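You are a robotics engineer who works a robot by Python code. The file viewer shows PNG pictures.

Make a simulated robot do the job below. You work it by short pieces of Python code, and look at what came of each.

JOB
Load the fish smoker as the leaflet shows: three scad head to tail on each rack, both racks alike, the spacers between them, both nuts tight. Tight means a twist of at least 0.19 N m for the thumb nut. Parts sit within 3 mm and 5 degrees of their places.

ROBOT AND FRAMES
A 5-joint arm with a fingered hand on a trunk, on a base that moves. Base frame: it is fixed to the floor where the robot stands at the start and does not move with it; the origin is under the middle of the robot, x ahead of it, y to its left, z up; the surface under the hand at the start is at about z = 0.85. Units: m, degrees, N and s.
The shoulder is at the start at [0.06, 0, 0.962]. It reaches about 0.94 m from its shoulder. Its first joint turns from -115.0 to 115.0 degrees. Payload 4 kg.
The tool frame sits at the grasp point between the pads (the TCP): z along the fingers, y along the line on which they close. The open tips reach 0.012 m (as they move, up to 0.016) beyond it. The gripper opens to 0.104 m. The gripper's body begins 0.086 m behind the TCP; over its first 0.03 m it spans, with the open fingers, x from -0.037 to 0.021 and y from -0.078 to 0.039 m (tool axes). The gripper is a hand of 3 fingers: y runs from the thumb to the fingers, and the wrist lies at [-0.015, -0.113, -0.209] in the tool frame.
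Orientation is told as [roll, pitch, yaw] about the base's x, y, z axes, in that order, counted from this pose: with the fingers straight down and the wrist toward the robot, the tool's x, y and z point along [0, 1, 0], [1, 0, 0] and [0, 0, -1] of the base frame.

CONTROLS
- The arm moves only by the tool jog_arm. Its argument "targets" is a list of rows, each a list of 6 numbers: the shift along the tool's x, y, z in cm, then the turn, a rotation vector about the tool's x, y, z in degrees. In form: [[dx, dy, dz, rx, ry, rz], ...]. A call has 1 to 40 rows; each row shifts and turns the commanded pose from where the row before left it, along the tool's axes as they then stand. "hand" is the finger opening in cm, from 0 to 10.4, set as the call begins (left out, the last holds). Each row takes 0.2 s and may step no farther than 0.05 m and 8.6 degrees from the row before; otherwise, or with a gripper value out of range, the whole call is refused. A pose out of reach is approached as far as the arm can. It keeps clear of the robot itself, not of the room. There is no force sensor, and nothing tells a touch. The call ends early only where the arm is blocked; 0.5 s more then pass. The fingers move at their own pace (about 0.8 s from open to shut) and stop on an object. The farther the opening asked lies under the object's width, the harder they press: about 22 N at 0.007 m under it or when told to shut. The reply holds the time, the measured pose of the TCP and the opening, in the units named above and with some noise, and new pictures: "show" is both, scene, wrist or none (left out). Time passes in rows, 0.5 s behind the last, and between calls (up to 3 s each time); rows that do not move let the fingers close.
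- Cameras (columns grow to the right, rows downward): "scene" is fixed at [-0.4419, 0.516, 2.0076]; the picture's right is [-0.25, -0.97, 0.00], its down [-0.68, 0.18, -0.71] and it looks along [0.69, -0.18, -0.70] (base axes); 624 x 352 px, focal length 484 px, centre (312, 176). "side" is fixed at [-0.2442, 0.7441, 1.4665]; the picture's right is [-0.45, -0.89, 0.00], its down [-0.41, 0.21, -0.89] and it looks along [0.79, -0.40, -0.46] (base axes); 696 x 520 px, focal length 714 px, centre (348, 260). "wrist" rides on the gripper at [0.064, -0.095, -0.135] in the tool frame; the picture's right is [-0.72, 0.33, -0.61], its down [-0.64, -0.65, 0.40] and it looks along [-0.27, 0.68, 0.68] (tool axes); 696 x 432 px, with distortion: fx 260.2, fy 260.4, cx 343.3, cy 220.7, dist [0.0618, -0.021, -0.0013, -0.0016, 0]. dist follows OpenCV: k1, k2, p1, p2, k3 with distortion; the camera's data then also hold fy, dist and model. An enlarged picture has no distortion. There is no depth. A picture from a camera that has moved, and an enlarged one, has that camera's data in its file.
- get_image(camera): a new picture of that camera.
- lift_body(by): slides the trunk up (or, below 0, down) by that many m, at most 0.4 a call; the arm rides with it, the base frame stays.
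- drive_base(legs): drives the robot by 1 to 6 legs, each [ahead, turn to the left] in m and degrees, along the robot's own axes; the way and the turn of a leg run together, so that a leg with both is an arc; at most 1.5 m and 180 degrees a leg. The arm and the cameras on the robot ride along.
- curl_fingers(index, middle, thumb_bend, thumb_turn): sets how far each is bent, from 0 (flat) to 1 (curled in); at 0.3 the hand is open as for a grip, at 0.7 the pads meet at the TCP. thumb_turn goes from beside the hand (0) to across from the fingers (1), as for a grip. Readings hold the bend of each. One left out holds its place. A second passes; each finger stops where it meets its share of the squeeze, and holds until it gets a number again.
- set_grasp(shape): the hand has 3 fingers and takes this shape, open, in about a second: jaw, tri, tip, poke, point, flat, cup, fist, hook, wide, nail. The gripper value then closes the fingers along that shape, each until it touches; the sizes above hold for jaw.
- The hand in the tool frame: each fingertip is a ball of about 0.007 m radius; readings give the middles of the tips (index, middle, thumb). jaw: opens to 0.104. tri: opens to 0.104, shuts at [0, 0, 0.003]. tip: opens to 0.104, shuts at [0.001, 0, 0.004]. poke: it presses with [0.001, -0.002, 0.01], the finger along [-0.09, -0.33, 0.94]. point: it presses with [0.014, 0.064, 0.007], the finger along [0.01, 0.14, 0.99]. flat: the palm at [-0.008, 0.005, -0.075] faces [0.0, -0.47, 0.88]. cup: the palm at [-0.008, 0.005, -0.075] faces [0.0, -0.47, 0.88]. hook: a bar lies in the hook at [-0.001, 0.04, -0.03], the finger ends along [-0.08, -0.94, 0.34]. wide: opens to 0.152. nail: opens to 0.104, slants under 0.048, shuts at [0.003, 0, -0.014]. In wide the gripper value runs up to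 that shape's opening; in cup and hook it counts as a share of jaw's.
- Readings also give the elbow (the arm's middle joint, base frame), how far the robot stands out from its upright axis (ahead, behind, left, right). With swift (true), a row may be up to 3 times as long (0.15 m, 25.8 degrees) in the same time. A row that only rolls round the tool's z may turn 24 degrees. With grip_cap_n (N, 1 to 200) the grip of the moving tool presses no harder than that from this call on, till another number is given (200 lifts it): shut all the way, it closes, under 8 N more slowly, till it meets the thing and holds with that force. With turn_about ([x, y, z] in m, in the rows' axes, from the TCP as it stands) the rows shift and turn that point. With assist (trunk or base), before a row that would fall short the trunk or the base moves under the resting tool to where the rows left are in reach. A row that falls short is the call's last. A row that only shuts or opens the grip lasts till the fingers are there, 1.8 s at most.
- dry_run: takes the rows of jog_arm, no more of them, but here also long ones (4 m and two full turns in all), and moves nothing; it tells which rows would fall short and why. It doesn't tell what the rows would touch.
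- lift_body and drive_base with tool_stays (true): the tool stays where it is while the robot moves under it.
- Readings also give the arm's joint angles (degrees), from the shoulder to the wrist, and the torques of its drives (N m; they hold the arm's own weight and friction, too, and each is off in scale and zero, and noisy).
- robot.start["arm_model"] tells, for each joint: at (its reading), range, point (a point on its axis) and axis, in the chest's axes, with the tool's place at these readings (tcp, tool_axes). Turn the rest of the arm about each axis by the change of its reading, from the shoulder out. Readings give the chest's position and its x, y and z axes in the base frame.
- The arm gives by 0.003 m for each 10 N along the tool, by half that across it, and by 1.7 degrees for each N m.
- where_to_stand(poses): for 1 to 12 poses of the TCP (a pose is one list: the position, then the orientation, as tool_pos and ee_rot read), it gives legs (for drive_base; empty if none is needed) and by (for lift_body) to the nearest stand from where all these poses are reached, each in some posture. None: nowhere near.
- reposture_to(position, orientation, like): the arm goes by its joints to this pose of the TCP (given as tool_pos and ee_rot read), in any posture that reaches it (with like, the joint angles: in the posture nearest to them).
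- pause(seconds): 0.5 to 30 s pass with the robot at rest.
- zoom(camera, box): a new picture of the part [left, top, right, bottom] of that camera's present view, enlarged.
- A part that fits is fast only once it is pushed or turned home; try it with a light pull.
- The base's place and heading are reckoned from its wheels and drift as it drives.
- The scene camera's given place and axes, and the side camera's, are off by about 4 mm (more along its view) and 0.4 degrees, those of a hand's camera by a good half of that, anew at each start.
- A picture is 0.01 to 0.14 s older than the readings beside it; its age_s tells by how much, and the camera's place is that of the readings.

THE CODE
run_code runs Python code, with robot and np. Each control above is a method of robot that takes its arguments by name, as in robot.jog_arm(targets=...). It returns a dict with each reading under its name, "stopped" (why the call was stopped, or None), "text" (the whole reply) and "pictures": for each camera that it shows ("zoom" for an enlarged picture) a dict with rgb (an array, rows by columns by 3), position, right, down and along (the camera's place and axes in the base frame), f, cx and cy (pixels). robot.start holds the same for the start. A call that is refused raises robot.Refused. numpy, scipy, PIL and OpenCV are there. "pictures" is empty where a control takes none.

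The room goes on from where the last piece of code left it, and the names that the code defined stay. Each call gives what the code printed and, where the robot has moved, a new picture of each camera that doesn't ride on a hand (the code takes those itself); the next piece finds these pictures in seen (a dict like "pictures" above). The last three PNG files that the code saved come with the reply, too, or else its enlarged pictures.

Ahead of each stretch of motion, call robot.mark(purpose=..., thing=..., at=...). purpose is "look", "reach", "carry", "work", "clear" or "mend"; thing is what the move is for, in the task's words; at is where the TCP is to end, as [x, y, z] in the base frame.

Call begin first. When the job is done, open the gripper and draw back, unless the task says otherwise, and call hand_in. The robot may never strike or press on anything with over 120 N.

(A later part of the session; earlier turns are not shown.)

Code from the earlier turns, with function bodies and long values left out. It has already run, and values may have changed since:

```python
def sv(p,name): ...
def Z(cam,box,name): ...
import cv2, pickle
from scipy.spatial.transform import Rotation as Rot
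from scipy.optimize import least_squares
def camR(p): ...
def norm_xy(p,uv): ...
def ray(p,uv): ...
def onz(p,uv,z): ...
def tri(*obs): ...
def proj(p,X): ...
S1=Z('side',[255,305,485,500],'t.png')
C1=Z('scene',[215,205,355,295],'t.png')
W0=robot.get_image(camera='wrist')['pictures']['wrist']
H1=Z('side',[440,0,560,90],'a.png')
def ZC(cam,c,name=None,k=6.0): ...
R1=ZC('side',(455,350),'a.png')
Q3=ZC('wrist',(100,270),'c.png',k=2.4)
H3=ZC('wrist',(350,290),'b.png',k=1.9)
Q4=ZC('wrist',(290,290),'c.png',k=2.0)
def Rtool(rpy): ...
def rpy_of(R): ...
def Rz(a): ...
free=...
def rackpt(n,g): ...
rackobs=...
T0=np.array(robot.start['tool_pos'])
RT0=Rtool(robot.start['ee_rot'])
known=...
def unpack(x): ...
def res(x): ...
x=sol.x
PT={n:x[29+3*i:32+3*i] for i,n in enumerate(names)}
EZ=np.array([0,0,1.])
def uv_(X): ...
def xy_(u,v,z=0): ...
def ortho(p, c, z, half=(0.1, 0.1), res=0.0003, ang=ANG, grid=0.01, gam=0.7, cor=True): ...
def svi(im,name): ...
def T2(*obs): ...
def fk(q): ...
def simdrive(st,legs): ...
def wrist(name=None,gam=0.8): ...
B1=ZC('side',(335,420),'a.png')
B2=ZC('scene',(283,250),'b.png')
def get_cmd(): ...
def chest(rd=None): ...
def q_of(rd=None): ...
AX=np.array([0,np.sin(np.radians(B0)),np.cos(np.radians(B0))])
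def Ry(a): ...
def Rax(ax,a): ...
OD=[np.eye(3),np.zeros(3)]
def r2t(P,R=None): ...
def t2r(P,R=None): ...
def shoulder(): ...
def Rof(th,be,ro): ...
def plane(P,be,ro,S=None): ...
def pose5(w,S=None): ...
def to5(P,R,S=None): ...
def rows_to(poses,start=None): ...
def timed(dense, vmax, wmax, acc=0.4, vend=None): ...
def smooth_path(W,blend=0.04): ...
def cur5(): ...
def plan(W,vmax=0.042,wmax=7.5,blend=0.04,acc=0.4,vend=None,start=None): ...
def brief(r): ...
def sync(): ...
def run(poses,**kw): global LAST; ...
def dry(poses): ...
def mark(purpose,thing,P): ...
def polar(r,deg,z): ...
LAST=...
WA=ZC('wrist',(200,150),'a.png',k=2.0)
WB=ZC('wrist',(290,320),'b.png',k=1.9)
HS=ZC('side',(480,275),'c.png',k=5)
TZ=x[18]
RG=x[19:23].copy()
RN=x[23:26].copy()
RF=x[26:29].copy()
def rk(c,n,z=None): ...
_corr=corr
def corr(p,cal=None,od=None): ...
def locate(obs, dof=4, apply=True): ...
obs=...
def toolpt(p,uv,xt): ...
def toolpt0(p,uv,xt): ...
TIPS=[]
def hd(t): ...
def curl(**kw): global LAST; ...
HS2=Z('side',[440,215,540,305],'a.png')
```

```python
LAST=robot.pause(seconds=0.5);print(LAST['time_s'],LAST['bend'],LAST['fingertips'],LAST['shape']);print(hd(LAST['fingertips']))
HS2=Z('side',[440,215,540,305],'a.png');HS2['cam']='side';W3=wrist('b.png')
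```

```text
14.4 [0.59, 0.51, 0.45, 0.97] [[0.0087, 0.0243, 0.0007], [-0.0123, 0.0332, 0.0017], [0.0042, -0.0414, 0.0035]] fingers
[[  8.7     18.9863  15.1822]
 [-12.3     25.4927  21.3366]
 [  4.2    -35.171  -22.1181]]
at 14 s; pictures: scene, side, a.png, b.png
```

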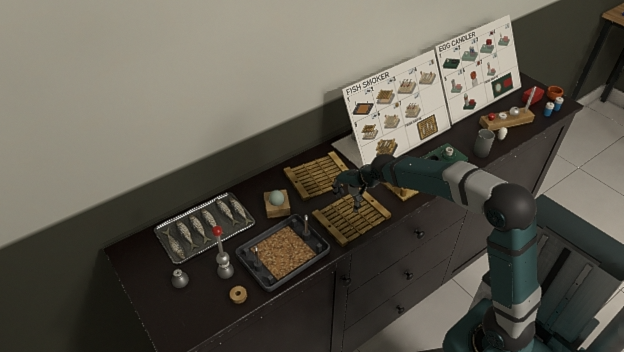

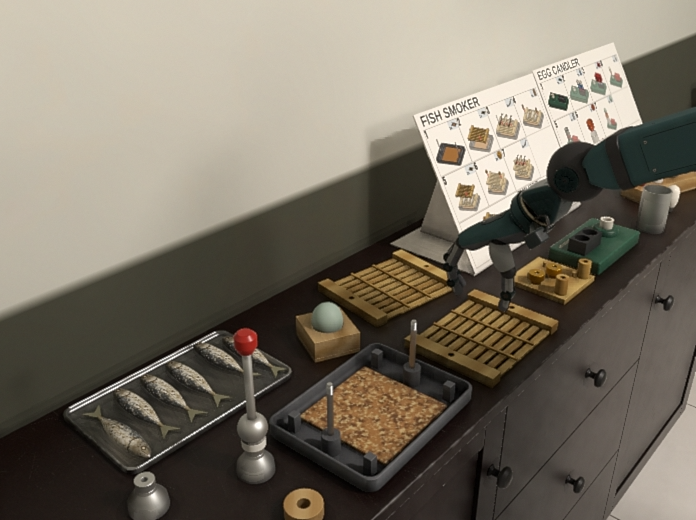

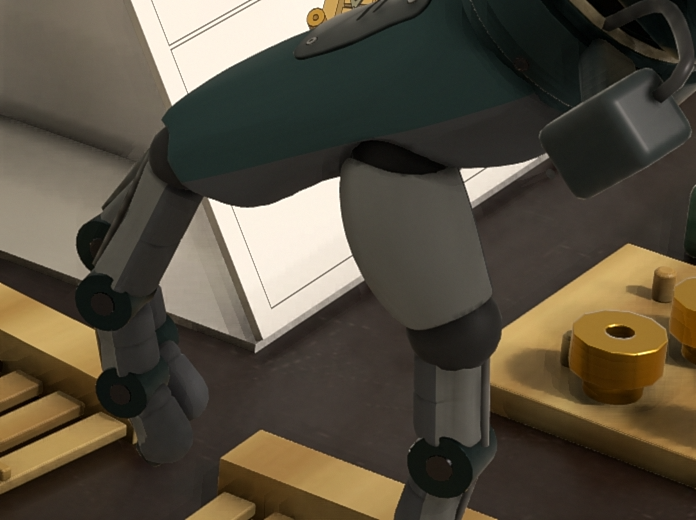

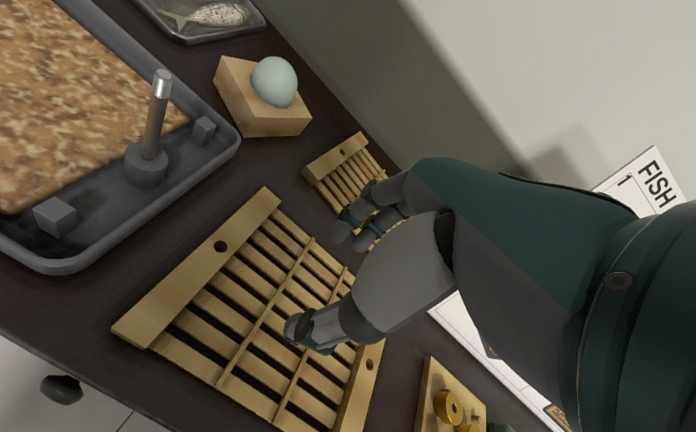

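```python
def B5(P,psi,be=0.0,near=None):
    ro=0
    for i in range(8):
        ro=(plane(P,be,ro)-psi+180)%360-180
        if near is not None: ro+=360*np.round((near-ro)/360)
    return np.r_[P,be,ro]
def hvec(psi): return np.array([np.cos(np.radians(psi)),np.sin(np.radians(psi)),0])
def xvec(psi): return hvec(psi+90)
def Btcp(X,psi,xhd):  # TCP that puts the hand point xhd (mm) at X
    return np.array(X)-(xhd[0]*xvec(psi)+xhd[1]*hvec(psi)-xhd[2]*EZ)/1000
psi=RN[2]-90;X=rk(RN,'Rh')+[0,0,0.055]
w=B5(Btcp(X,psi,(0,-17,-8)),psi);print(w,cur5())
ps=plan([w],wmax=8.2)
if dry(ps):
    mark('reach','rack',w);run(ps);print(hd(LAST['fingertips']))
    HS3=ZC('side',(520,270),'a.png',k=5);HC3=ZC('scene',(385,178),'b.png');W4=wrist('c.png')
```

```text
[ 0.5228  0.0471  0.9111  0.     76.9681] [ 0.4733  0.1635  0.9412 36.9971 -0.0049]
14 rows: every row is in reach
t 17.7 stopped None | true [0.5234 0.0465 0.9114] uv [ 0.5023 -0.1542] rpy [ -0.1  36.9 -68.2] | err mm [ 0.6 -0.5  0.4] deg [-0.1  0.  -0.1]
   w 0.0192 bend [0.82, 0.76, 0.55, 0.98] tips [[0.0038, -0.015, -0.0185], [-0.0103, -0.0033, -0.0083], [0.0042, -0.0414, 0.0035]] q [106.3  30.7  79.9  69.5  77. ] tq [  0.06 -16.26  -6.38  -0.01   0.03] trunk [-0.475, 0.515]
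[[  3.8     -0.8472 -23.8019]
 [-10.3      2.3591  -8.6148]
 [  4.2    -35.171  -22.1181]]
at 18 s; pictures: scene, side, a.png, b.png, c.png
```

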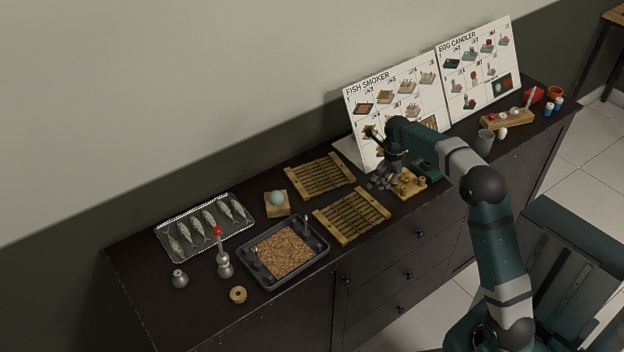

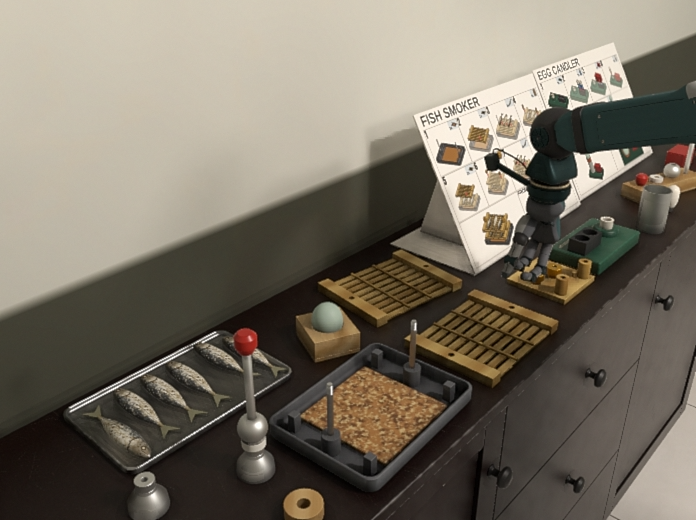

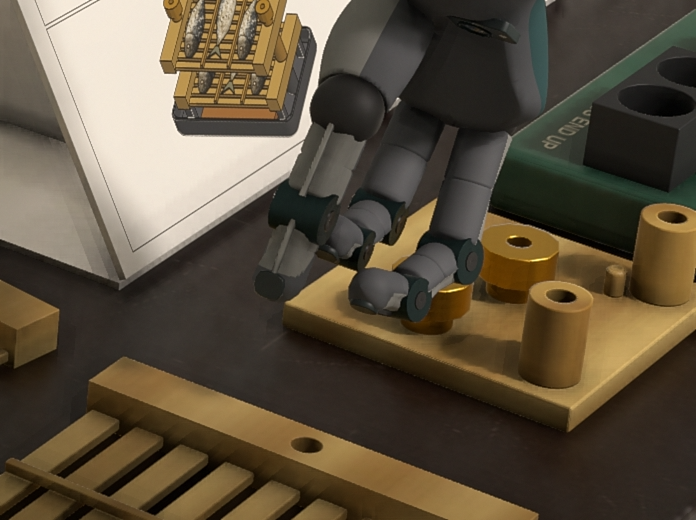

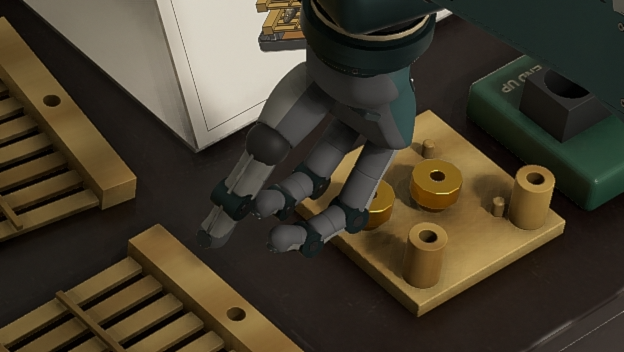

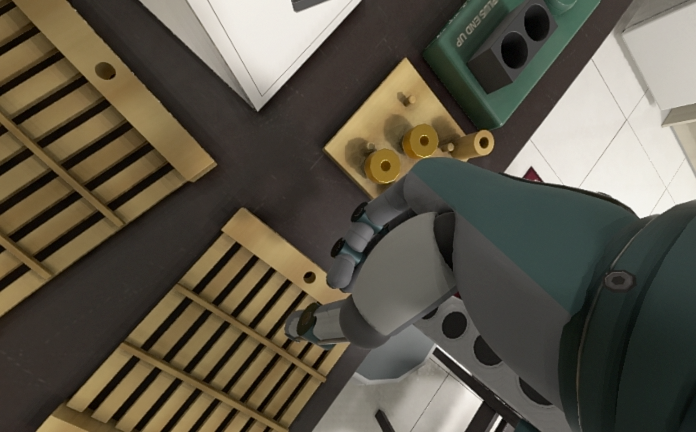

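```python
def intool(X):
    Pm,Rm=r2t(np.array(LAST['tool_pos']),Rtool(LAST['ee_rot']));return Rm.T@(X-Pm)
for n,a,b in [('mDIP',(420,298),(314,248)),('mPIP',(470,261),(357,220)),('mtip',(370,289),(284,237)),('iDIP',(367,252),(289,210)),('iPIP',(397,222),(322,188)),('itip',(341,235),(266,203)),('ttip',(277,277),(214,237)),('tIP',(305,213),(233,198)),('tMCP',(349,107),(268,143)),('mMCP',(492,118),(388,140))]:
    X,e=T2((HS3,a),(HC3,b));print(n,hd([intool(X)]).round(1),e)
Z('side',[500,255,550,292],'a.png');WC=ZC('wrist',(300,200),'b.png',k=2.0);WD=ZC('wrist',(150,120),'c.png',k=2.0)
```

```text
mDIP [[-18.3  14.6   0.5]] [0.7, 0.7]
mPIP [[-19.   45.1  -1.3]] [0.2, 0.2]
mtip [[-4.9  5.6 -1.9]] [0.4, 0.4]
iDIP [[ 3.1 15.9 -8.7]] [0.0, 0.0]
iPIP [[ 5.6 41.3 -8.3]] [0.4, 0.4]
itip [[  6.    1.2 -20.1]] [0.4, 0.4]
ttip [[  6.3 -35.7 -18.9]] [1.1, 1.1]
tIP [[  7.4 -22.3 -36.9]] [0.4, 0.4]
tMCP [[  5.6  -4.1 -67.4]] [0.1, 0.1]
mMCP [[-10.6  67.8 -41.4]] [0.8, 0.8]
at 18 s; pictures: a.png, b.png, c.png
```

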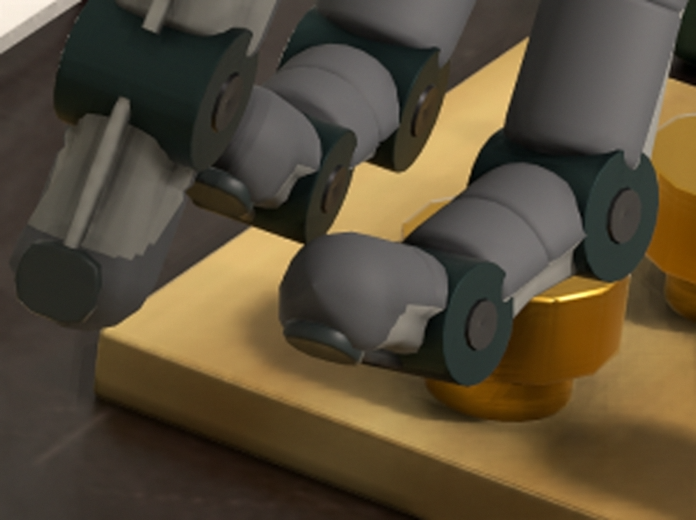

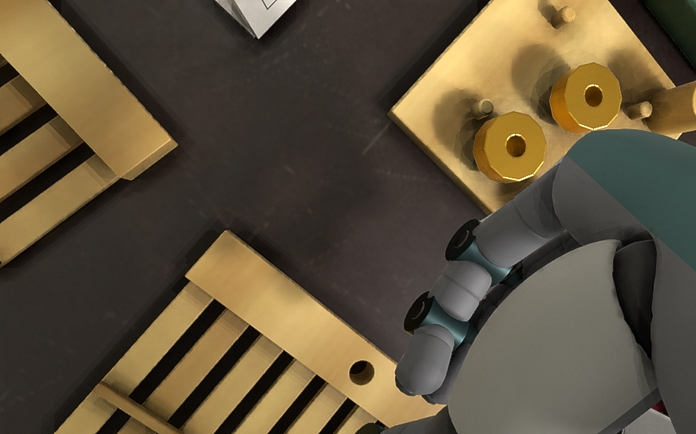

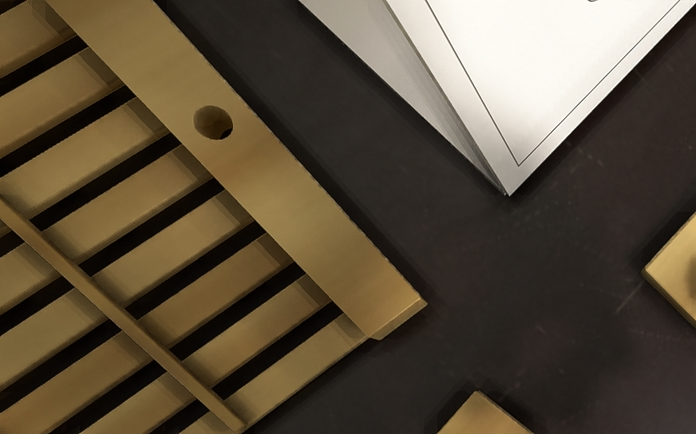

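```python
def wait(s=0.5):
    global LAST
    LAST=robot.pause(seconds=s);TIPS.append(('wait',LAST['bend'],LAST['fingertips']));print('t',LAST['time_s'],'bend',LAST['bend'],'x,h,d',hd(LAST['fingertips']).round(1).tolist())
curl(index=0.73,middle=1.0,thumb_bend=0.7,thumb_turn=0.55);wait(0.6)
HS4=Z('side',[485,225,565,295],'a.png');HS4['cam']='side';HC4=ZC('scene',(385,178),'b.png');W5=wrist('c.png')
```

```text
bend [0.76, 0.88, 0.71, 0.85] w 0.0075 stopped None tips [[0.0056, -0.0048, -0.0042], [-0.0104, -0.021, -0.0331], [0.0259, -0.0106, 0.0023]]
   x,h,d [[5.6, -1.3, -6.2], [-10.4, 3.1, -39.1], [25.9, -9.8, -4.5]]
t 19.5 bend [0.73, 0.91, 0.7, 0.77] x,h,d [[5.3, 0.2, -0.1], [-10.0, 10.2, -44.1], [35.2, -8.0, -6.4]]
at 19 s; pictures: scene, side, a.png, b.png, c.png
```

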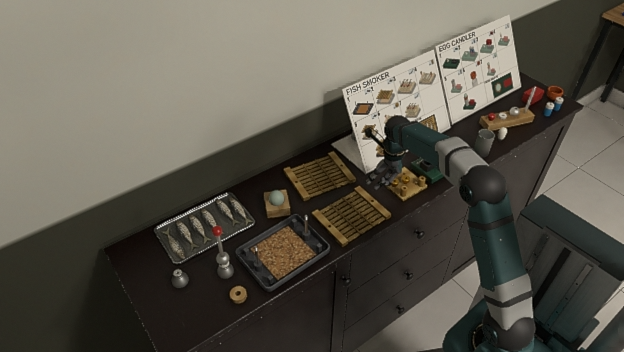

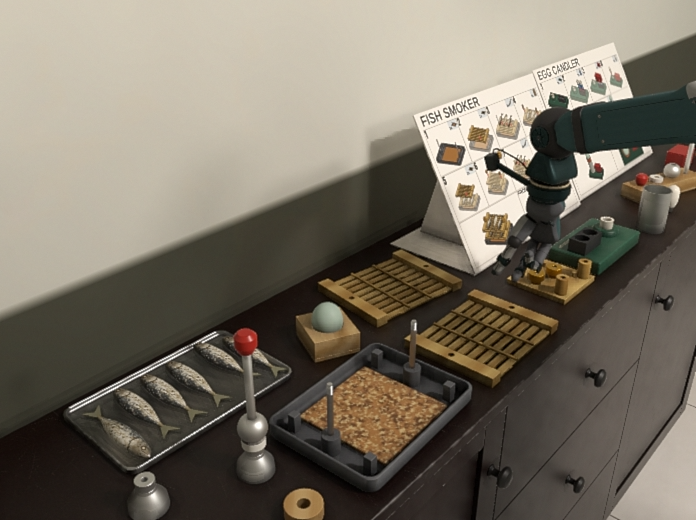

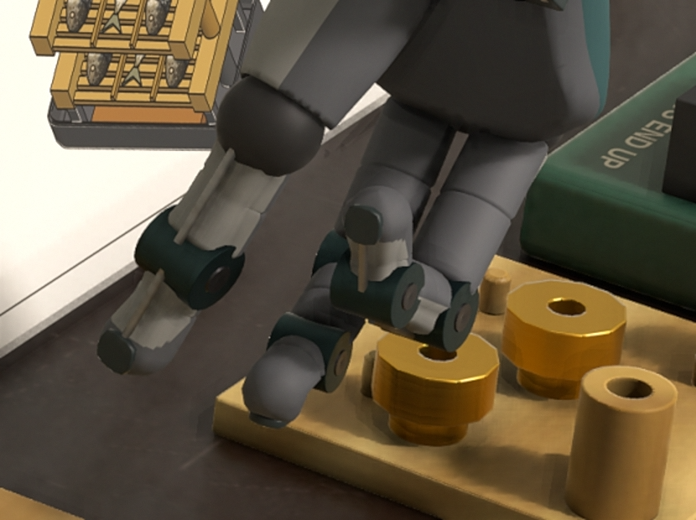

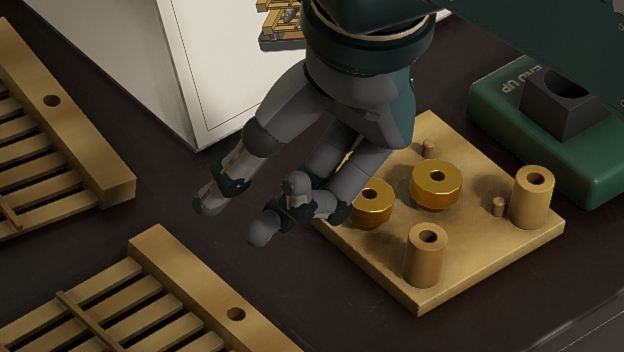

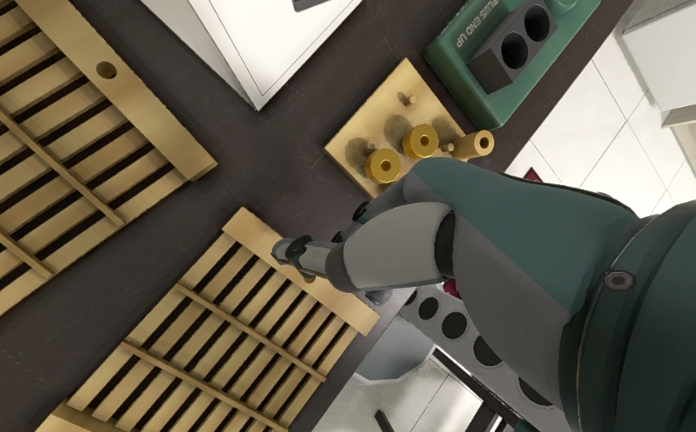

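```python
# second bundle fit: adds the wrist views of stand 1 (drift unknown, small pose noise per picture)
for p in (HS,HS3,B1): p['cam']='side'
rackobs['N']+=[('Lh',WA,(379,410)),('Lfl',WA,(468,288)),('Lfr',WA,(500,318)),('Lh',WB,(209,82)),('Lnl',WB,(10,237)),('Lnr',WB,(72,273)),('Rh',WB,(497,310)),('Rh',WC,(361,372)),('Rfr',WC,(227,229)),('Rfl',WC,(185,276)),('Rh',HS3,(307,445)),('Rfl',HS3,(87,380)),('Rfr',HS3,(124,357))]
rackobs['F']+=[('Lh',WA,(626,217)),('Lfl',WA,(662,176)),('Lnl',WA,(553,243)),('Rh',WD,(213,122)),('Rnr',WD,(427,303)),('Rnl',WD,(380,338)),('Rnr',WC,(178,145)),('Rnl',WC,(131,179))]
free['rodR']+=[(WA,(274,69))];free['nut1']+=[(WB,(658,388)),(WC,(516,146))];free['nut2']+=[(WC,(594,96)),(HS3,(519,241))];free['b1']+=[(WC,(388,114))];free['leafBL']+=[(WD,(508,194))]
free['rodL']=[(B1,(316,43)),(B2,(148,158))];free['bossL']=[(B1,(321,346)),(B2,(160,255))]
free['postRf']=[(WA,(352,163)),(S1,(367,124)),(C1,(347,61))];free['postRn']=[(WA,(63,337)),(R1,(314,460)),(B2,(528,146))]
free['sp2']+=[(W4,(484,142))]
known2=[]
def addknown(rd,p,uvs,st,s):
    Pm,Rm=np.array(rd[0]),Rtool(rd[1])
    for t,uv in zip(rd[2],uvs):
        if uv: known2.append((Pm+Rm@np.array(t),p,uv,s,st))
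addknown(([0.4819,0.1445,0.9395],[-0.1,0.1,22.1],[[0.0066,0.0833,-0.0148],[-0.0104,0.0821,-0.0132],[0.0002,-0.0845,-0.0149]]),HS,[(90,233),None,(611,400)],1,4)
rdB=(LAST['tool_pos'],LAST['ee_rot'],[[0.0038,-0.015,-0.0185],[-0.0103,-0.0033,-0.0083],[0.0042,-0.0414,0.0035]])
addknown(rdB,HS3,[(341,235),(370,289),(278,277)],1,4);addknown(rdB,HC3,[(266,203),(284,237),(214,237)],1,3)
WG={id(W0):0,id(Q3):0,id(H3):0,id(WA):1,id(WB):1,id(WC):2,id(WD):2,id(W4):2};GST={0:0,1:1,2:1}
names=list(free);CB=np.array([0.5,0.1,0.9])
def mkod(v): R=Rz(v[2]);return [R,CB-R@CB+np.array([v[0],v[1],0])]
def BA(nst,ng):
    n0=29+3*len(names)
    x0=np.r_[x[:29],np.concatenate([PT[n] if n in PT else T2(*free[n][:2])[0] for n in names]),np.concatenate([STN[i] for i in range(1,nst)]),np.zeros(6*ng)]
    def res(x):
        cal=unpack(x);r=[];cache={};ods=[[np.eye(3),np.zeros(3)]]+[mkod(x[n0+3*i:n0+3*i+3]) for i in range(nst-1)];gn=x[n0+3*(nst-1):].reshape(-1,6)
        def P(p,X):
            if id(p) not in cache:
                if p['cam']=='wrist': g=WG[id(p)];cache[id(p)]=corr(p,{'wrist':cal['wrist']+gn[g]},ods[GST[g]])
                else: cache[id(p)]=corr(p,cal)
            return proj(cache[id(p)],X)[0]
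        for k,s in (('side',1),('scene',1),('wrist',.6)): r+=list(cal[k]/(s*np.array([.003,.003,.005,.005,.005,.005])))
        r+=list((gn/np.array([.0005]*3+[.0015]*3)).ravel())
        for j,k in enumerate('NF'):
            c=x[23+3*j:26+3*j];Rr=Rz(c[2])
            for n,p,uv in rackobs[k]: r+=list(P(p,np.r_[c[:2],x[18]]+Rr@rackpt(n,x[19:23]))-uv)
        for i,n in enumerate(names):
            for p,uv in free[n]: r+=list(P(p,x[29+3*i:32+3*i])-uv)
        for X,p,uv,s in known: r+=list((P(p,X)-uv)/s)
        for X,p,uv,s,st in known2: r+=list((P(p,ods[st][0]@X+ods[st][1])-uv)/s)
        return np.array(r)
    s=least_squares(res,x0,x_scale='jac',loss='soft_l1',f_scale=1.5);return s,n0
STN={1:np.array([-0.009,0.02,2.3])}
sol,n0=BA(2,3);x=sol.x;CAL=unpack(x.copy());STN[1]=x[n0:n0+3].copy();OD[:]=mkod(STN[1])
print('rms',np.sqrt(np.mean(sol.fun**2)),np.abs(sol.fun).max(),'prior',sol.fun[:36].round(1),'hand',sol.fun[-34:].round(1))
TZ=x[18];RG=x[19:23].copy();RN=x[23:26].copy();RF=x[26:29].copy();print(TZ,RG,RN,RF,STN)
for i,n in enumerate(names): PT[n]=x[29+3*i:32+3*i].copy()
for n in ('rodL','rodR','bossL','postRf','postRn','nut1','nut2','sp1','sp2','b1','f1nose','f2n'): print(n,PT[n],uv_(PT[n]))
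for n,a,b in [('ttip',(143,338),(210,203)),('tIP',(190,260),(231,181)),('tMCP',(270,125),(264,137)),('itip',(279,381),(262,233)),('iDIPface',(339,361),(285,220)),('mPIPface',(463,319),(344,211)),('mDIPface',(408,298),(314,212))]:
    X,e=T2((HS4,a),(HC4,b));print(n,hd([intool(X)]).round(1),e)
```

```text
rms 1.054994148309336 8.208597830050564 prior [ 0.3  0.4  0.6  0.1 -0.3  0.4  0.1 -0.5  0.1 -0.6  0.7 -0.  -0.6 -0.1 -0.5 -0.9  0.2 -0.1  0.4 -0.6  0.5  0.4  0.3  0.3  0.1  0.5  0.7 -0.4 -0.2 -0.3 -0.6
  0.1 -1.7 -0.5  0.  -0. ] hand [ 0.7  1.3 -0.2 -0.4 -0.2  0.8  0.7  0.4  0.3 -1.2 -0.8 -0.4 -1.1  0.9  0.9 -0.9  1.1 -4.1  0.3  0.3  0.8  0.6 -1.9 -0.7  0.7 -1.2 -0.3 -0.4 -1.2 -0.2 -0.6
 -0.4 -0.8 -1.5]
0.8503009076906127 [0.0757 0.0215 0.0155 0.0869] [ 0.4821  0.1443 21.9779] [ 0.6773  0.1945 12.8189] {1: array([-0.0072,  0.0225,  2.3334])}
rodL [0.3613 0.4601 0.9552] [0.5081 0.2899 0.9552]
rodR [0.4334 0.3017 0.9546] [0.5152 0.116  0.9546]
bossL [0.3616 0.4601 0.8796] [0.5084 0.2898 0.8796]
postRf [0.4873 0.3261 0.8797] [0.5743 0.1183 0.8797]
postRn [0.3789 0.2768 0.8803] [0.4553 0.1135 0.8803]
nut1 [ 0.5688 -0.0318  0.8795] [ 0.5149 -0.2439  0.8795]
nut2 [ 0.5723 -0.0732  0.8795] [ 0.5025 -0.2836  0.8795]
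sp1 [ 0.5227 -0.0462  0.8891] [ 0.4667 -0.2398  0.8891]
sp2 [ 0.5485 -0.1195  0.8892] [ 0.463  -0.3175  0.8892]
b1 [0.6019 0.0036 0.8598] [ 0.5588 -0.2236  0.8598]
f1nose [0.4421 0.6612 0.8631] [0.6587 0.4457 0.8631]
f2n [0.4791 0.6298 0.8624] [0.6812 0.4027 0.8624]
ttip [[ 31.4 -11.   -7.1]] [0.2, 0.2]
tIP [[ 25.2  -4.5 -25.3]] [0.8, 0.8]
tMCP [[ 16.9   7.8 -56.1]] [0.2, 0.2]
itip [[ 3.7  0.9 -1. ]] [1.0, 1.0]
iDIPface [[-0.7 14.8 -3.3]] [1.3, 1.3]
mPIPface [[-16.6  40.8  -8.2]] [0.6, 0.6]
mDIPface [[-14.8  18.2 -21. ]] [0.5, 0.5]
at 19 s; pictures: none, as the robot has not moved
```

```python
GAM=12.0
def grip_pose(Xi,along,I):
    # index tip (hand xhd I) at Xi; the part's long axis 'along' (deg) lies along the index finger
    psi=along-GAM;return B5(Btcp(Xi,psi,I),psi)
e1=hvec(RN[2]);e2=xvec(RN[2]);I72=(5.3,0.9,2.4)
Xi=rk(RN,'Rh');Xi=Xi+0.011*e1-(0.01075+0.007+0.0015)*e2;Xi[2]=TZ+0.008
wg=grip_pose(Xi,RN[2],I72);print(wg)
ps=plan([wg+[0,0,0.05,0,0],wg+[0,0,0.02,0,0]],wmax=8.2,blend=0.02)
if dry(ps):
    mark('reach','rack',wg)
    curl(index=0.72,thumb_bend=0.76,thumb_turn=0.68);run(ps);print(hd(LAST['fingertips']))
    HS5=ZC('side',(505,300),'a.png');HC5=ZC('scene',(372,192),'b.png');W6=ZC('wrist',(290,260),'c.png',k=2.2)
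```

```text
[0.532  0.0446 0.8607 0.     0.6105]
12 rows: every row is in reach
bend [0.72, 0.99, 0.77, 0.75] w 0.0176 stopped None tips [[0.005, 0.0021, 0.0011], [-0.009, -0.0085, -0.0562], [0.0372, 0.0016, -0.0066]]
   x,h,d [[5.0, 1.0, 2.1], [-9.0, 27.0, -50.0], [37.2, 5.2, -4.3]]
t 23.6 stopped None | true [0.532  0.0458 0.8815] uv [ 0.51   -0.1582] rpy [ 0.  37.2 10.2] | err mm [-0.   1.2  0.8] deg [-0.   0.2  0.3]
   w 0.0176 bend [0.72, 1.0, 0.77, 0.75] tips [[0.005, 0.0021, 0.0011], [-0.0101, -0.007, -0.0577], [0.0372, 0.0016, -0.0066]] q [104.4  41.4  66.9  71.9   0.5] tq [  0.41 -18.93  -6.25  -0.01   0.07] trunk [-0.475, 0.515]
[[  5.       1.0152   2.1423]
 [-10.1     29.1317 -50.2955]
 [ 37.2      5.2496  -4.3084]]
at 24 s; pictures: scene, side, a.png, b.png, c.png
```

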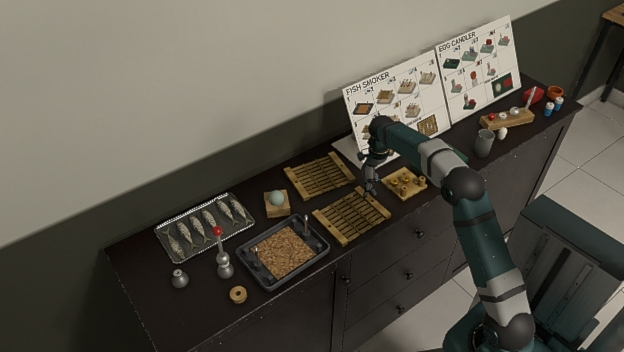

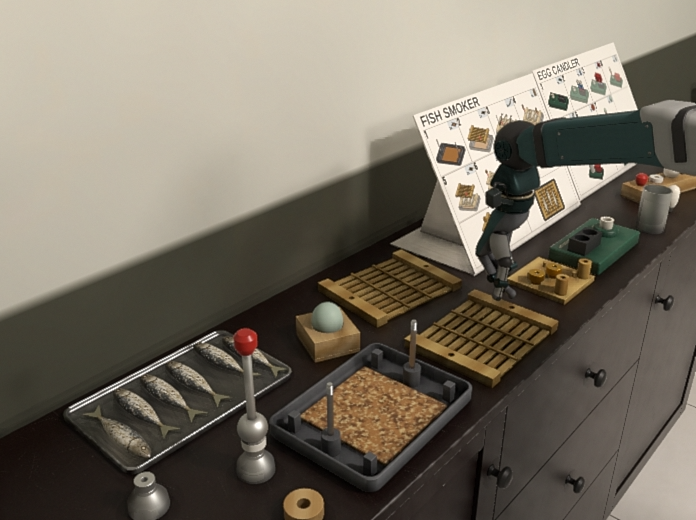

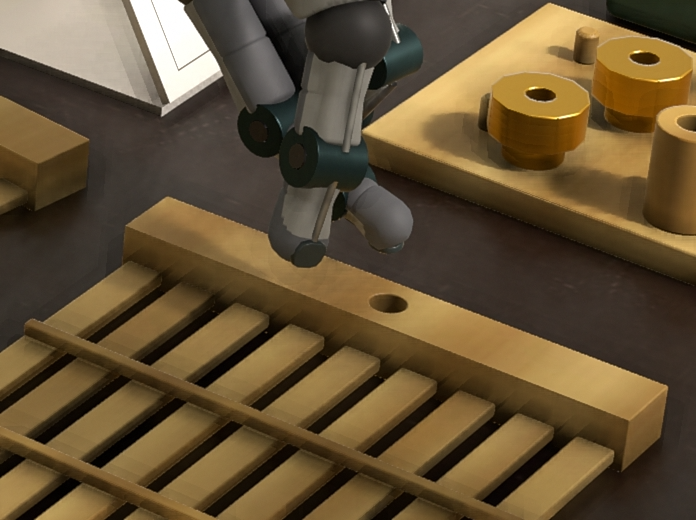

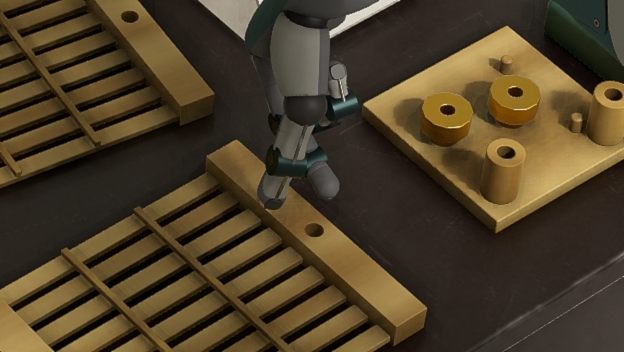

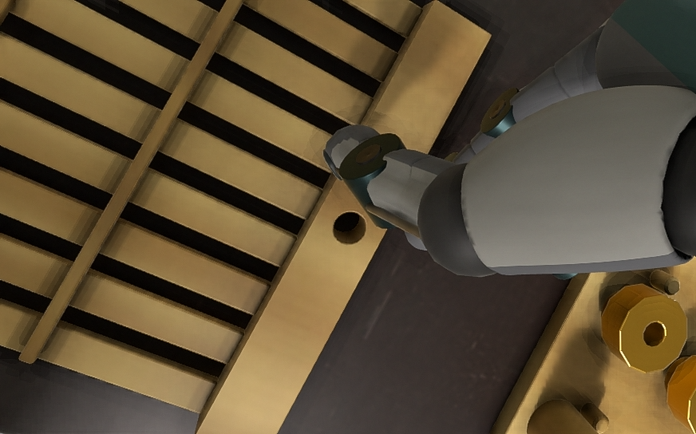

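```python
def tipsW():
    Pm,Rm=r2t(np.array(LAST['tool_pos']),Rtool(LAST['ee_rot']));return Pm+np.array(LAST['fingertips'])@Rm.T
def overlay(p,name,balls=(),pts_=(),lines=(),gam=0.8,scale=1):
    q=corr(p);im=np.ascontiguousarray((255*(p['rgb']/255.)**gam).astype(np.uint8))
    if scale!=1: im=cv2.resize(im,None,fx=scale,fy=scale,interpolation=cv2.INTER_CUBIC)
    f=lambda X:tuple(np.round((proj(q,X)[0]*scale+(scale-1)/2)*16).astype(int).tolist())
    for X in balls:
        dist=(X-q['position'])@q['along'];cv2.circle(im,f(X),int(16*scale*0.007*q['f']/dist),(0,255,0),1,cv2.LINE_AA,4)
    for X in pts_: cv2.circle(im,f(X),32,(255,0,0),-1,cv2.LINE_AA,4)
    for L in lines:
        for a,b in zip(L,L[1:]): cv2.line(im,f(a),f(b),(0,255,255),1,cv2.LINE_AA,4)
    svi(im,name)
curl(thumb_bend=0.75,thumb_turn=0.55)
HS5=ZC('side',(505,300));HC5=ZC('scene',(372,192));W6=ZC('wrist',(290,260),k=2.2)
for p,n in ((HS5,'a.png'),(HC5,'b.png'),(W6,'c.png')): overlay(p,n,tipsW()[[0,2]],[rk(RN,k) for k in ('Rh','Rfl','Rfr','Rnl','Rnr')])
```

```text
bend [0.72, 1.0, 0.78, 0.71] w 0.0244 stopped None tips [[0.005, 0.0021, 0.0011], [-0.0101, -0.007, -0.0577], [0.0441, 0.0001, -0.007]]
   x,h,d [[5.0, 1.0, 2.1], [-10.1, 29.1, -50.3], [44.1, 4.3, -5.5]]
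at 25 s; pictures: scene, side, a.png, b.png, c.png
```

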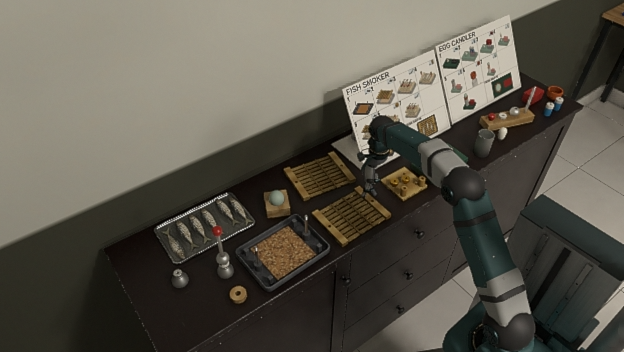

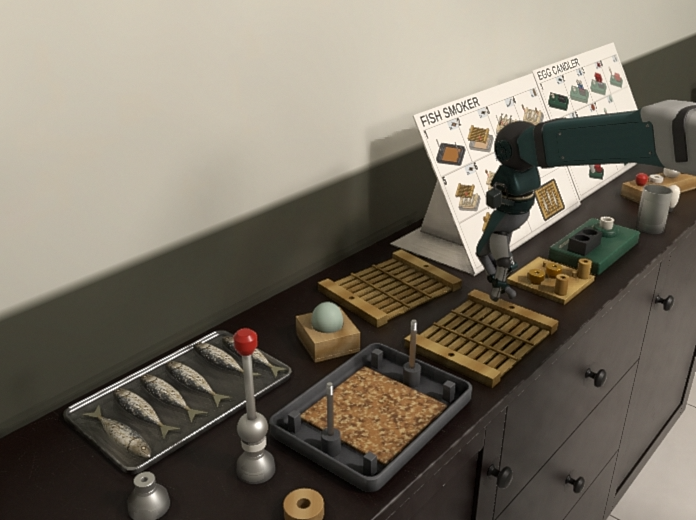

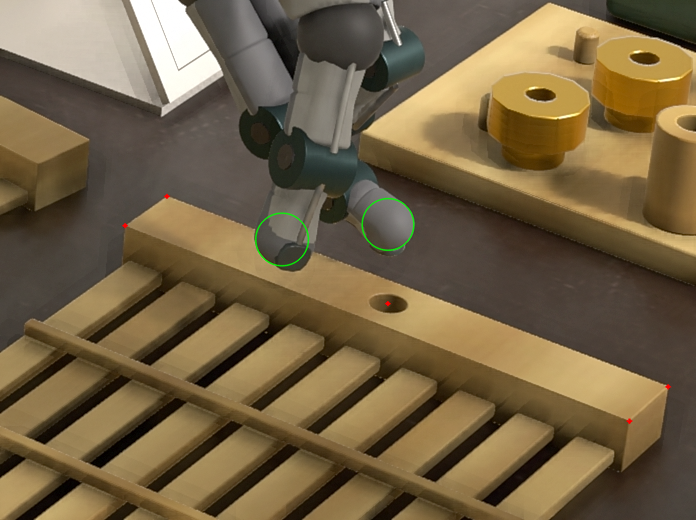

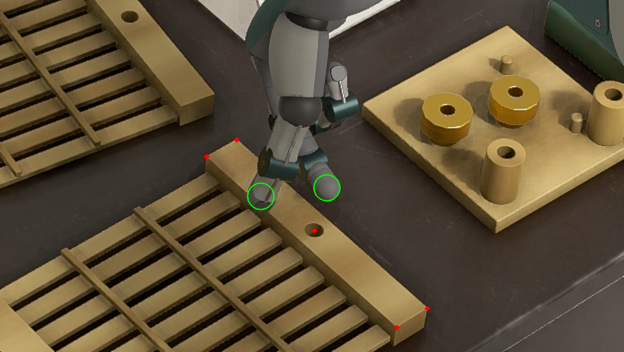

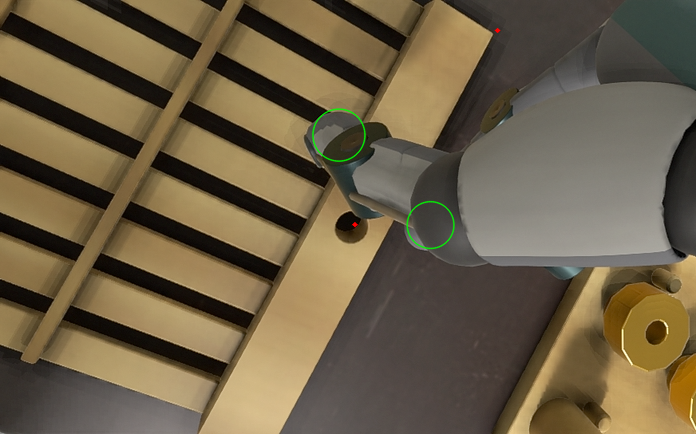

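```python
curl(thumb_bend=0.74,thumb_turn=0.42)
t=hd(LAST['fingertips']);gap=(t[2]-t[0])[:2]@[0.978,-0.208]-14;print('gap',gap)
if gap>26:
    run(plan([wg],vmax=0.012));print(hd(LAST['fingertips']),tipsW())
HS5=ZC('side',(505,300));HC5=ZC('scene',(372,192));W6=ZC('wrist',(290,260),k=2.2)
for p,n in ((HS5,'a.png'),(HC5,'b.png'),(W6,'c.png')): overlay(p,n,tipsW()[[0,2]],[rk(RN,k) for k in ('Rh','Rfl','Rfr','Rnl','Rnr')])
```

```text
bend [0.72, 1.0, 0.79, 0.71] w 0.0258 stopped None tips [[0.005, 0.0021, 0.0011], [-0.0101, -0.007, -0.0577], [0.046, -0.0013, -0.0083]]
   x,h,d [[5.0, 1.0, 2.1], [-10.1, 29.1, -50.3], [46.0, 4.0, -7.4]]
gap 25.486227258377895
at 26 s; pictures: scene, side, a.png, b.png, c.png
```

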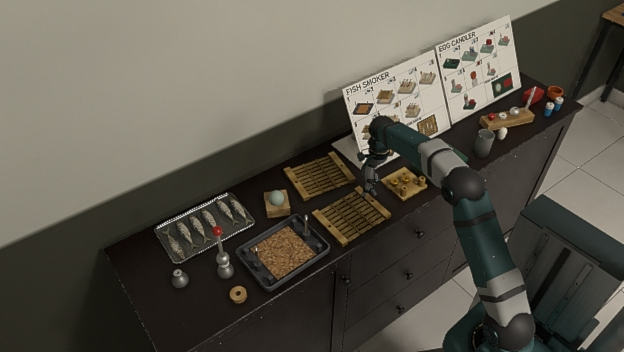

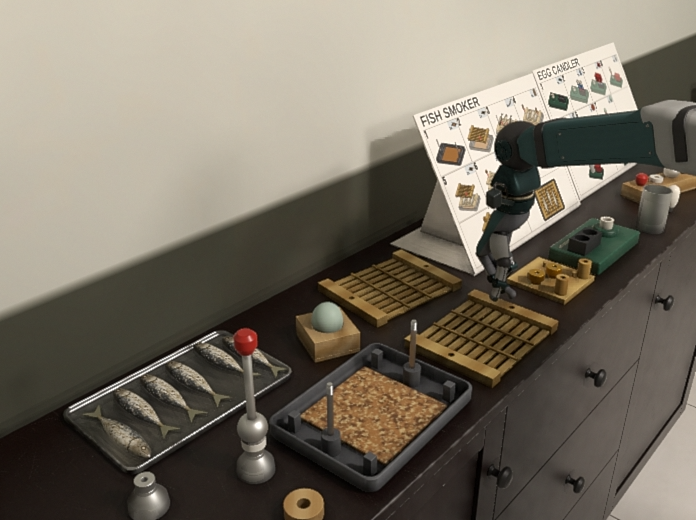

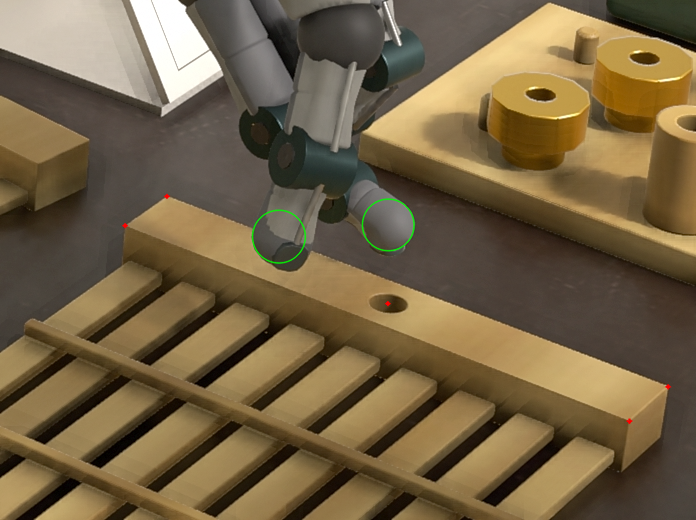

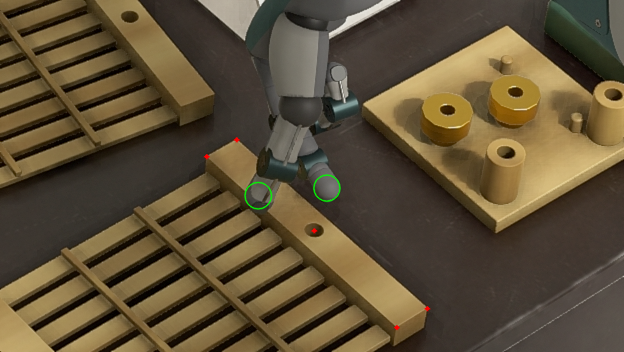

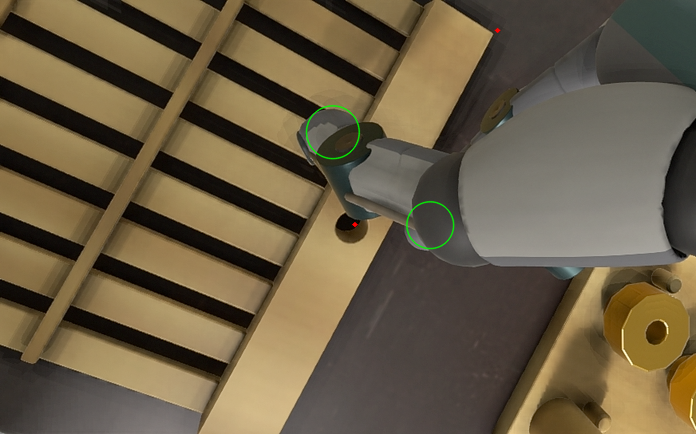

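```python
wg=grip_pose(Xi-0.0005*e2+[0,0,0.0003],RN[2],I72)
run(plan([wg],vmax=0.012));print(hd(LAST['fingertips']),tipsW())
HS5=ZC('side',(505,300));HC5=ZC('scene',(372,192));W6=ZC('wrist',(290,260),k=2.2)
for p,n in ((HS5,'a.png'),(HC5,'b.png'),(W6,'c.png')): overlay(p,n,tipsW()[[0,2]],[rk(RN,k) for k in ('Rh','Rfl','Rfr','Rnl','Rnr')])
```

```text
t 26.9 stopped None | true [0.5315 0.0453 0.8603] uv [ 0.5094 -0.1585] rpy [ 0.  37.2 10.1] | err mm [-0.7  1.1 -0.7] deg [-0.   0.2  0.2]
   w 0.026 bend [0.72, 1.0, 0.8, 0.71] tips [[0.005, 0.0021, 0.0011], [-0.0101, -0.007, -0.0577], [0.0451, 0.0005, -0.0079]] q [104.5  42.2  68.8  69.1   0.5] tq [  0.11 -19.25  -6.27   0.     0.07] trunk [-0.475, 0.515]
[[  5.       1.0152   2.1423]
 [-10.1     29.1317 -50.2955]
 [ 45.1      5.1534  -6.0086]] [[0.5316 0.0504 0.8582]
 [0.5622 0.0405 0.9105]
 [0.5287 0.0906 0.8663]]
at 27 s; pictures: scene, side, a.png, b.png, c.png
```

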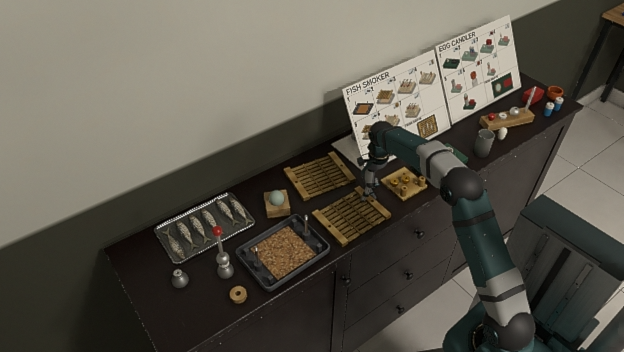

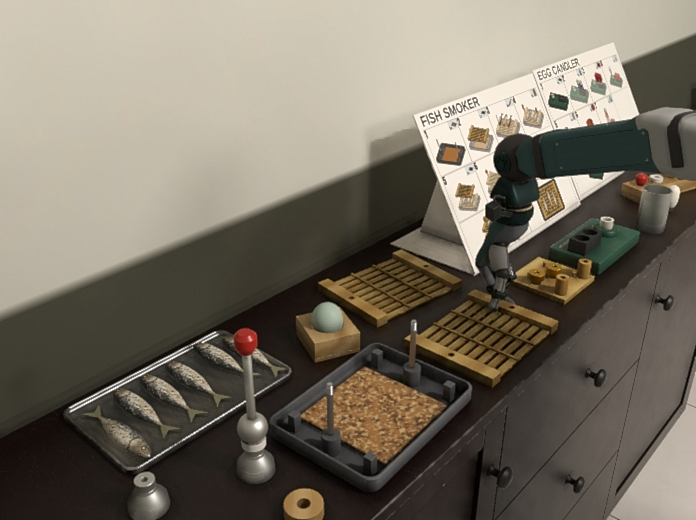

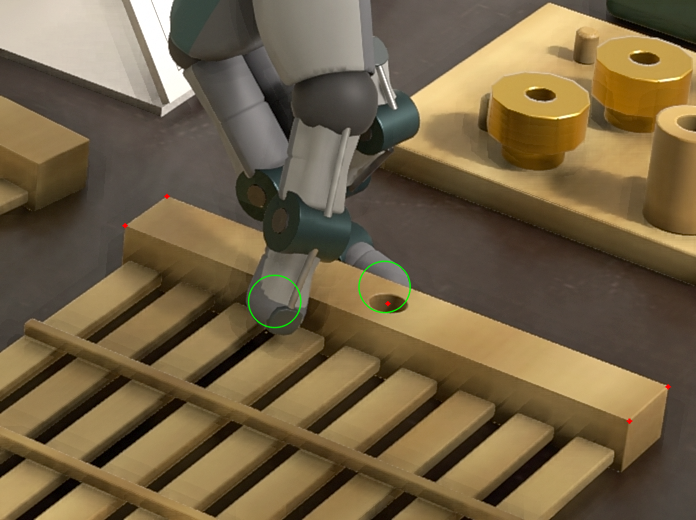

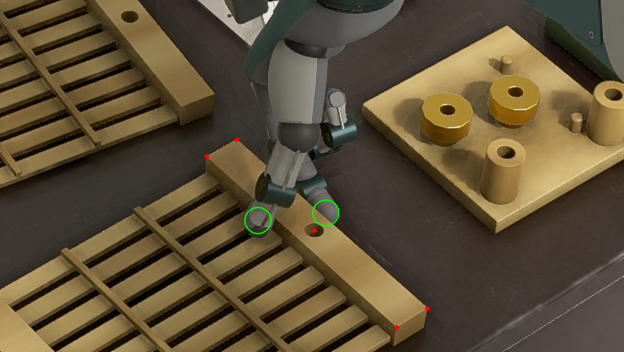

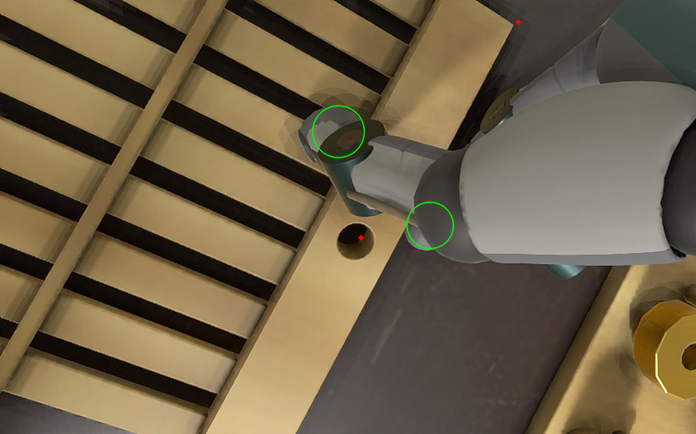

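```python
curl(thumb_bend=0.74,thumb_turn=0.9);wait(0.5);brief(LAST)
HS5=ZC('side',(505,300));HC5=ZC('scene',(372,192));W6=ZC('wrist',(290,260),k=2.2)
for p,n in ((HS5,'a.png'),(HC5,'b.png'),(W6,'c.png')): overlay(p,n,tipsW()[[0,2]],[rk(RN,k) for k in ('Rh','Rfl','Rfr','Rnl','Rnr')])
```

```text
bend [0.72, 1.0, 0.76, 0.81] w 0.0171 stopped None tips [[0.0053, 0.0037, 0.0016], [-0.0101, -0.007, -0.0577], [0.0369, -0.0052, -0.0054]]
   x,h,d [[5.3, 2.0, 3.5], [-10.1, 29.1, -50.3], [36.9, -0.9, -7.4]]
t 28.4 bend [0.72, 1.0, 0.76, 0.81] x,h,d [[6.8, 1.7, 2.4], [-10.1, 29.1, -50.3], [37.7, -1.8, -6.5]]
t 28.4 stopped None | true [0.5316 0.0446 0.8599] uv [ 0.5091 -0.1591] rpy [ 0.  37.2 10. ] | err mm [-0.7  0.4 -1.1] deg [-0.   0.2  0.1]
   w 0.0176 bend [0.72, 1.0, 0.76, 0.81] tips [[0.0068, 0.0028, 0.0009], [-0.0101, -0.007, -0.0577], [0.0377, -0.0053, -0.0041]] q [104.5  42.2  68.8  69.2   0.6] tq [ -0.65 -17.51  -5.8   -0.11   0.04] trunk [-0.475, 0.515]
at 28 s; pictures: scene, side, a.png, b.png, c.png
```

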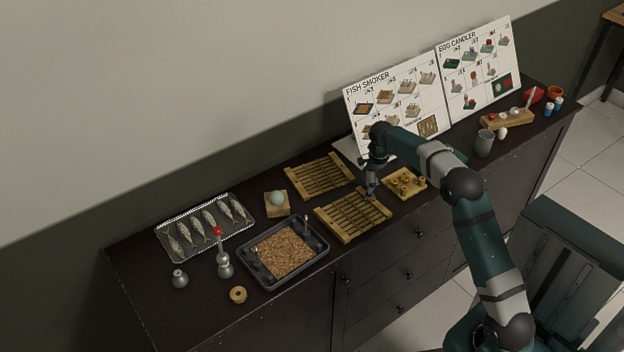

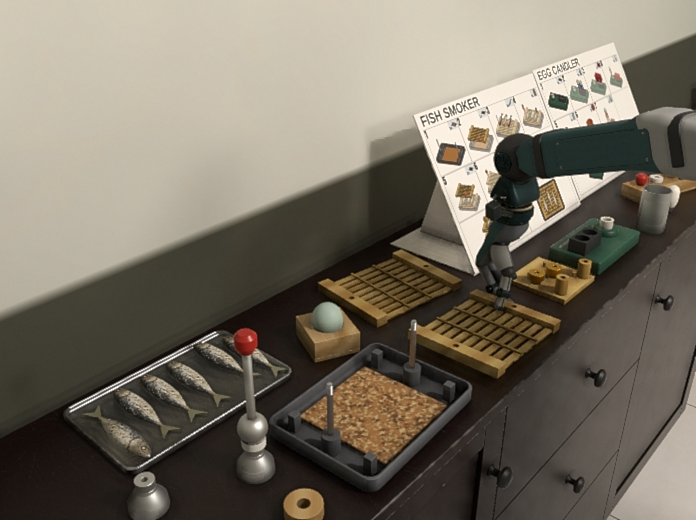

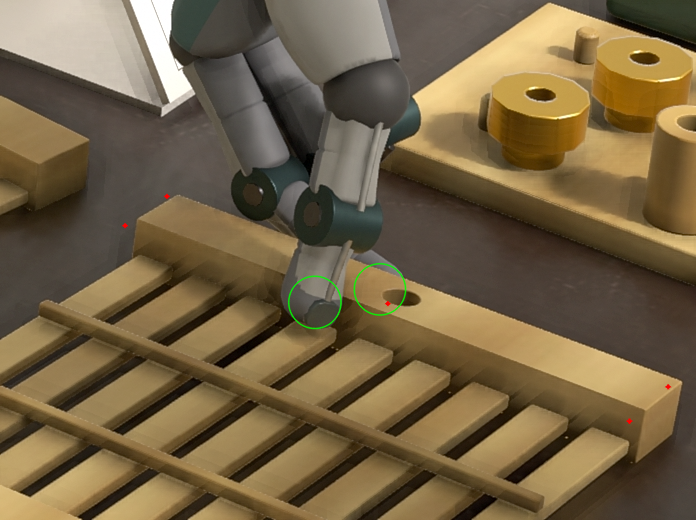

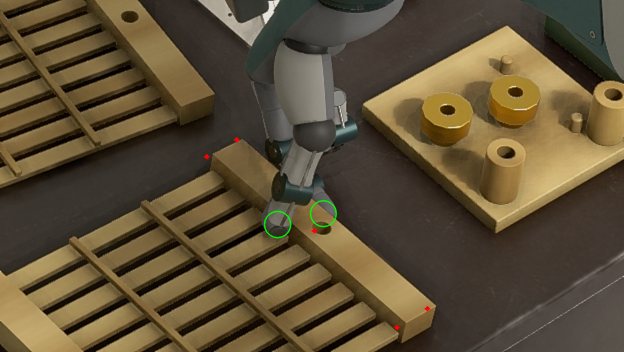

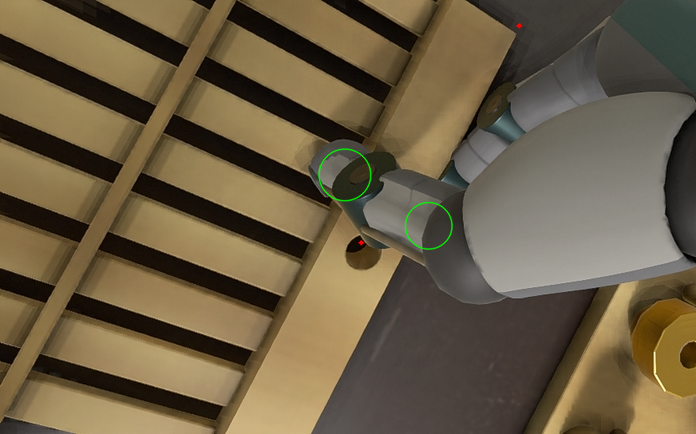

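```python
K1=ZC('side',(484,335),'a.png',k=4.4);K2=ZC('scene',(352,213),'b.png');K3=wrist('c.png')
```

```text
at 28 s; pictures: a.png, b.png, c.png
```

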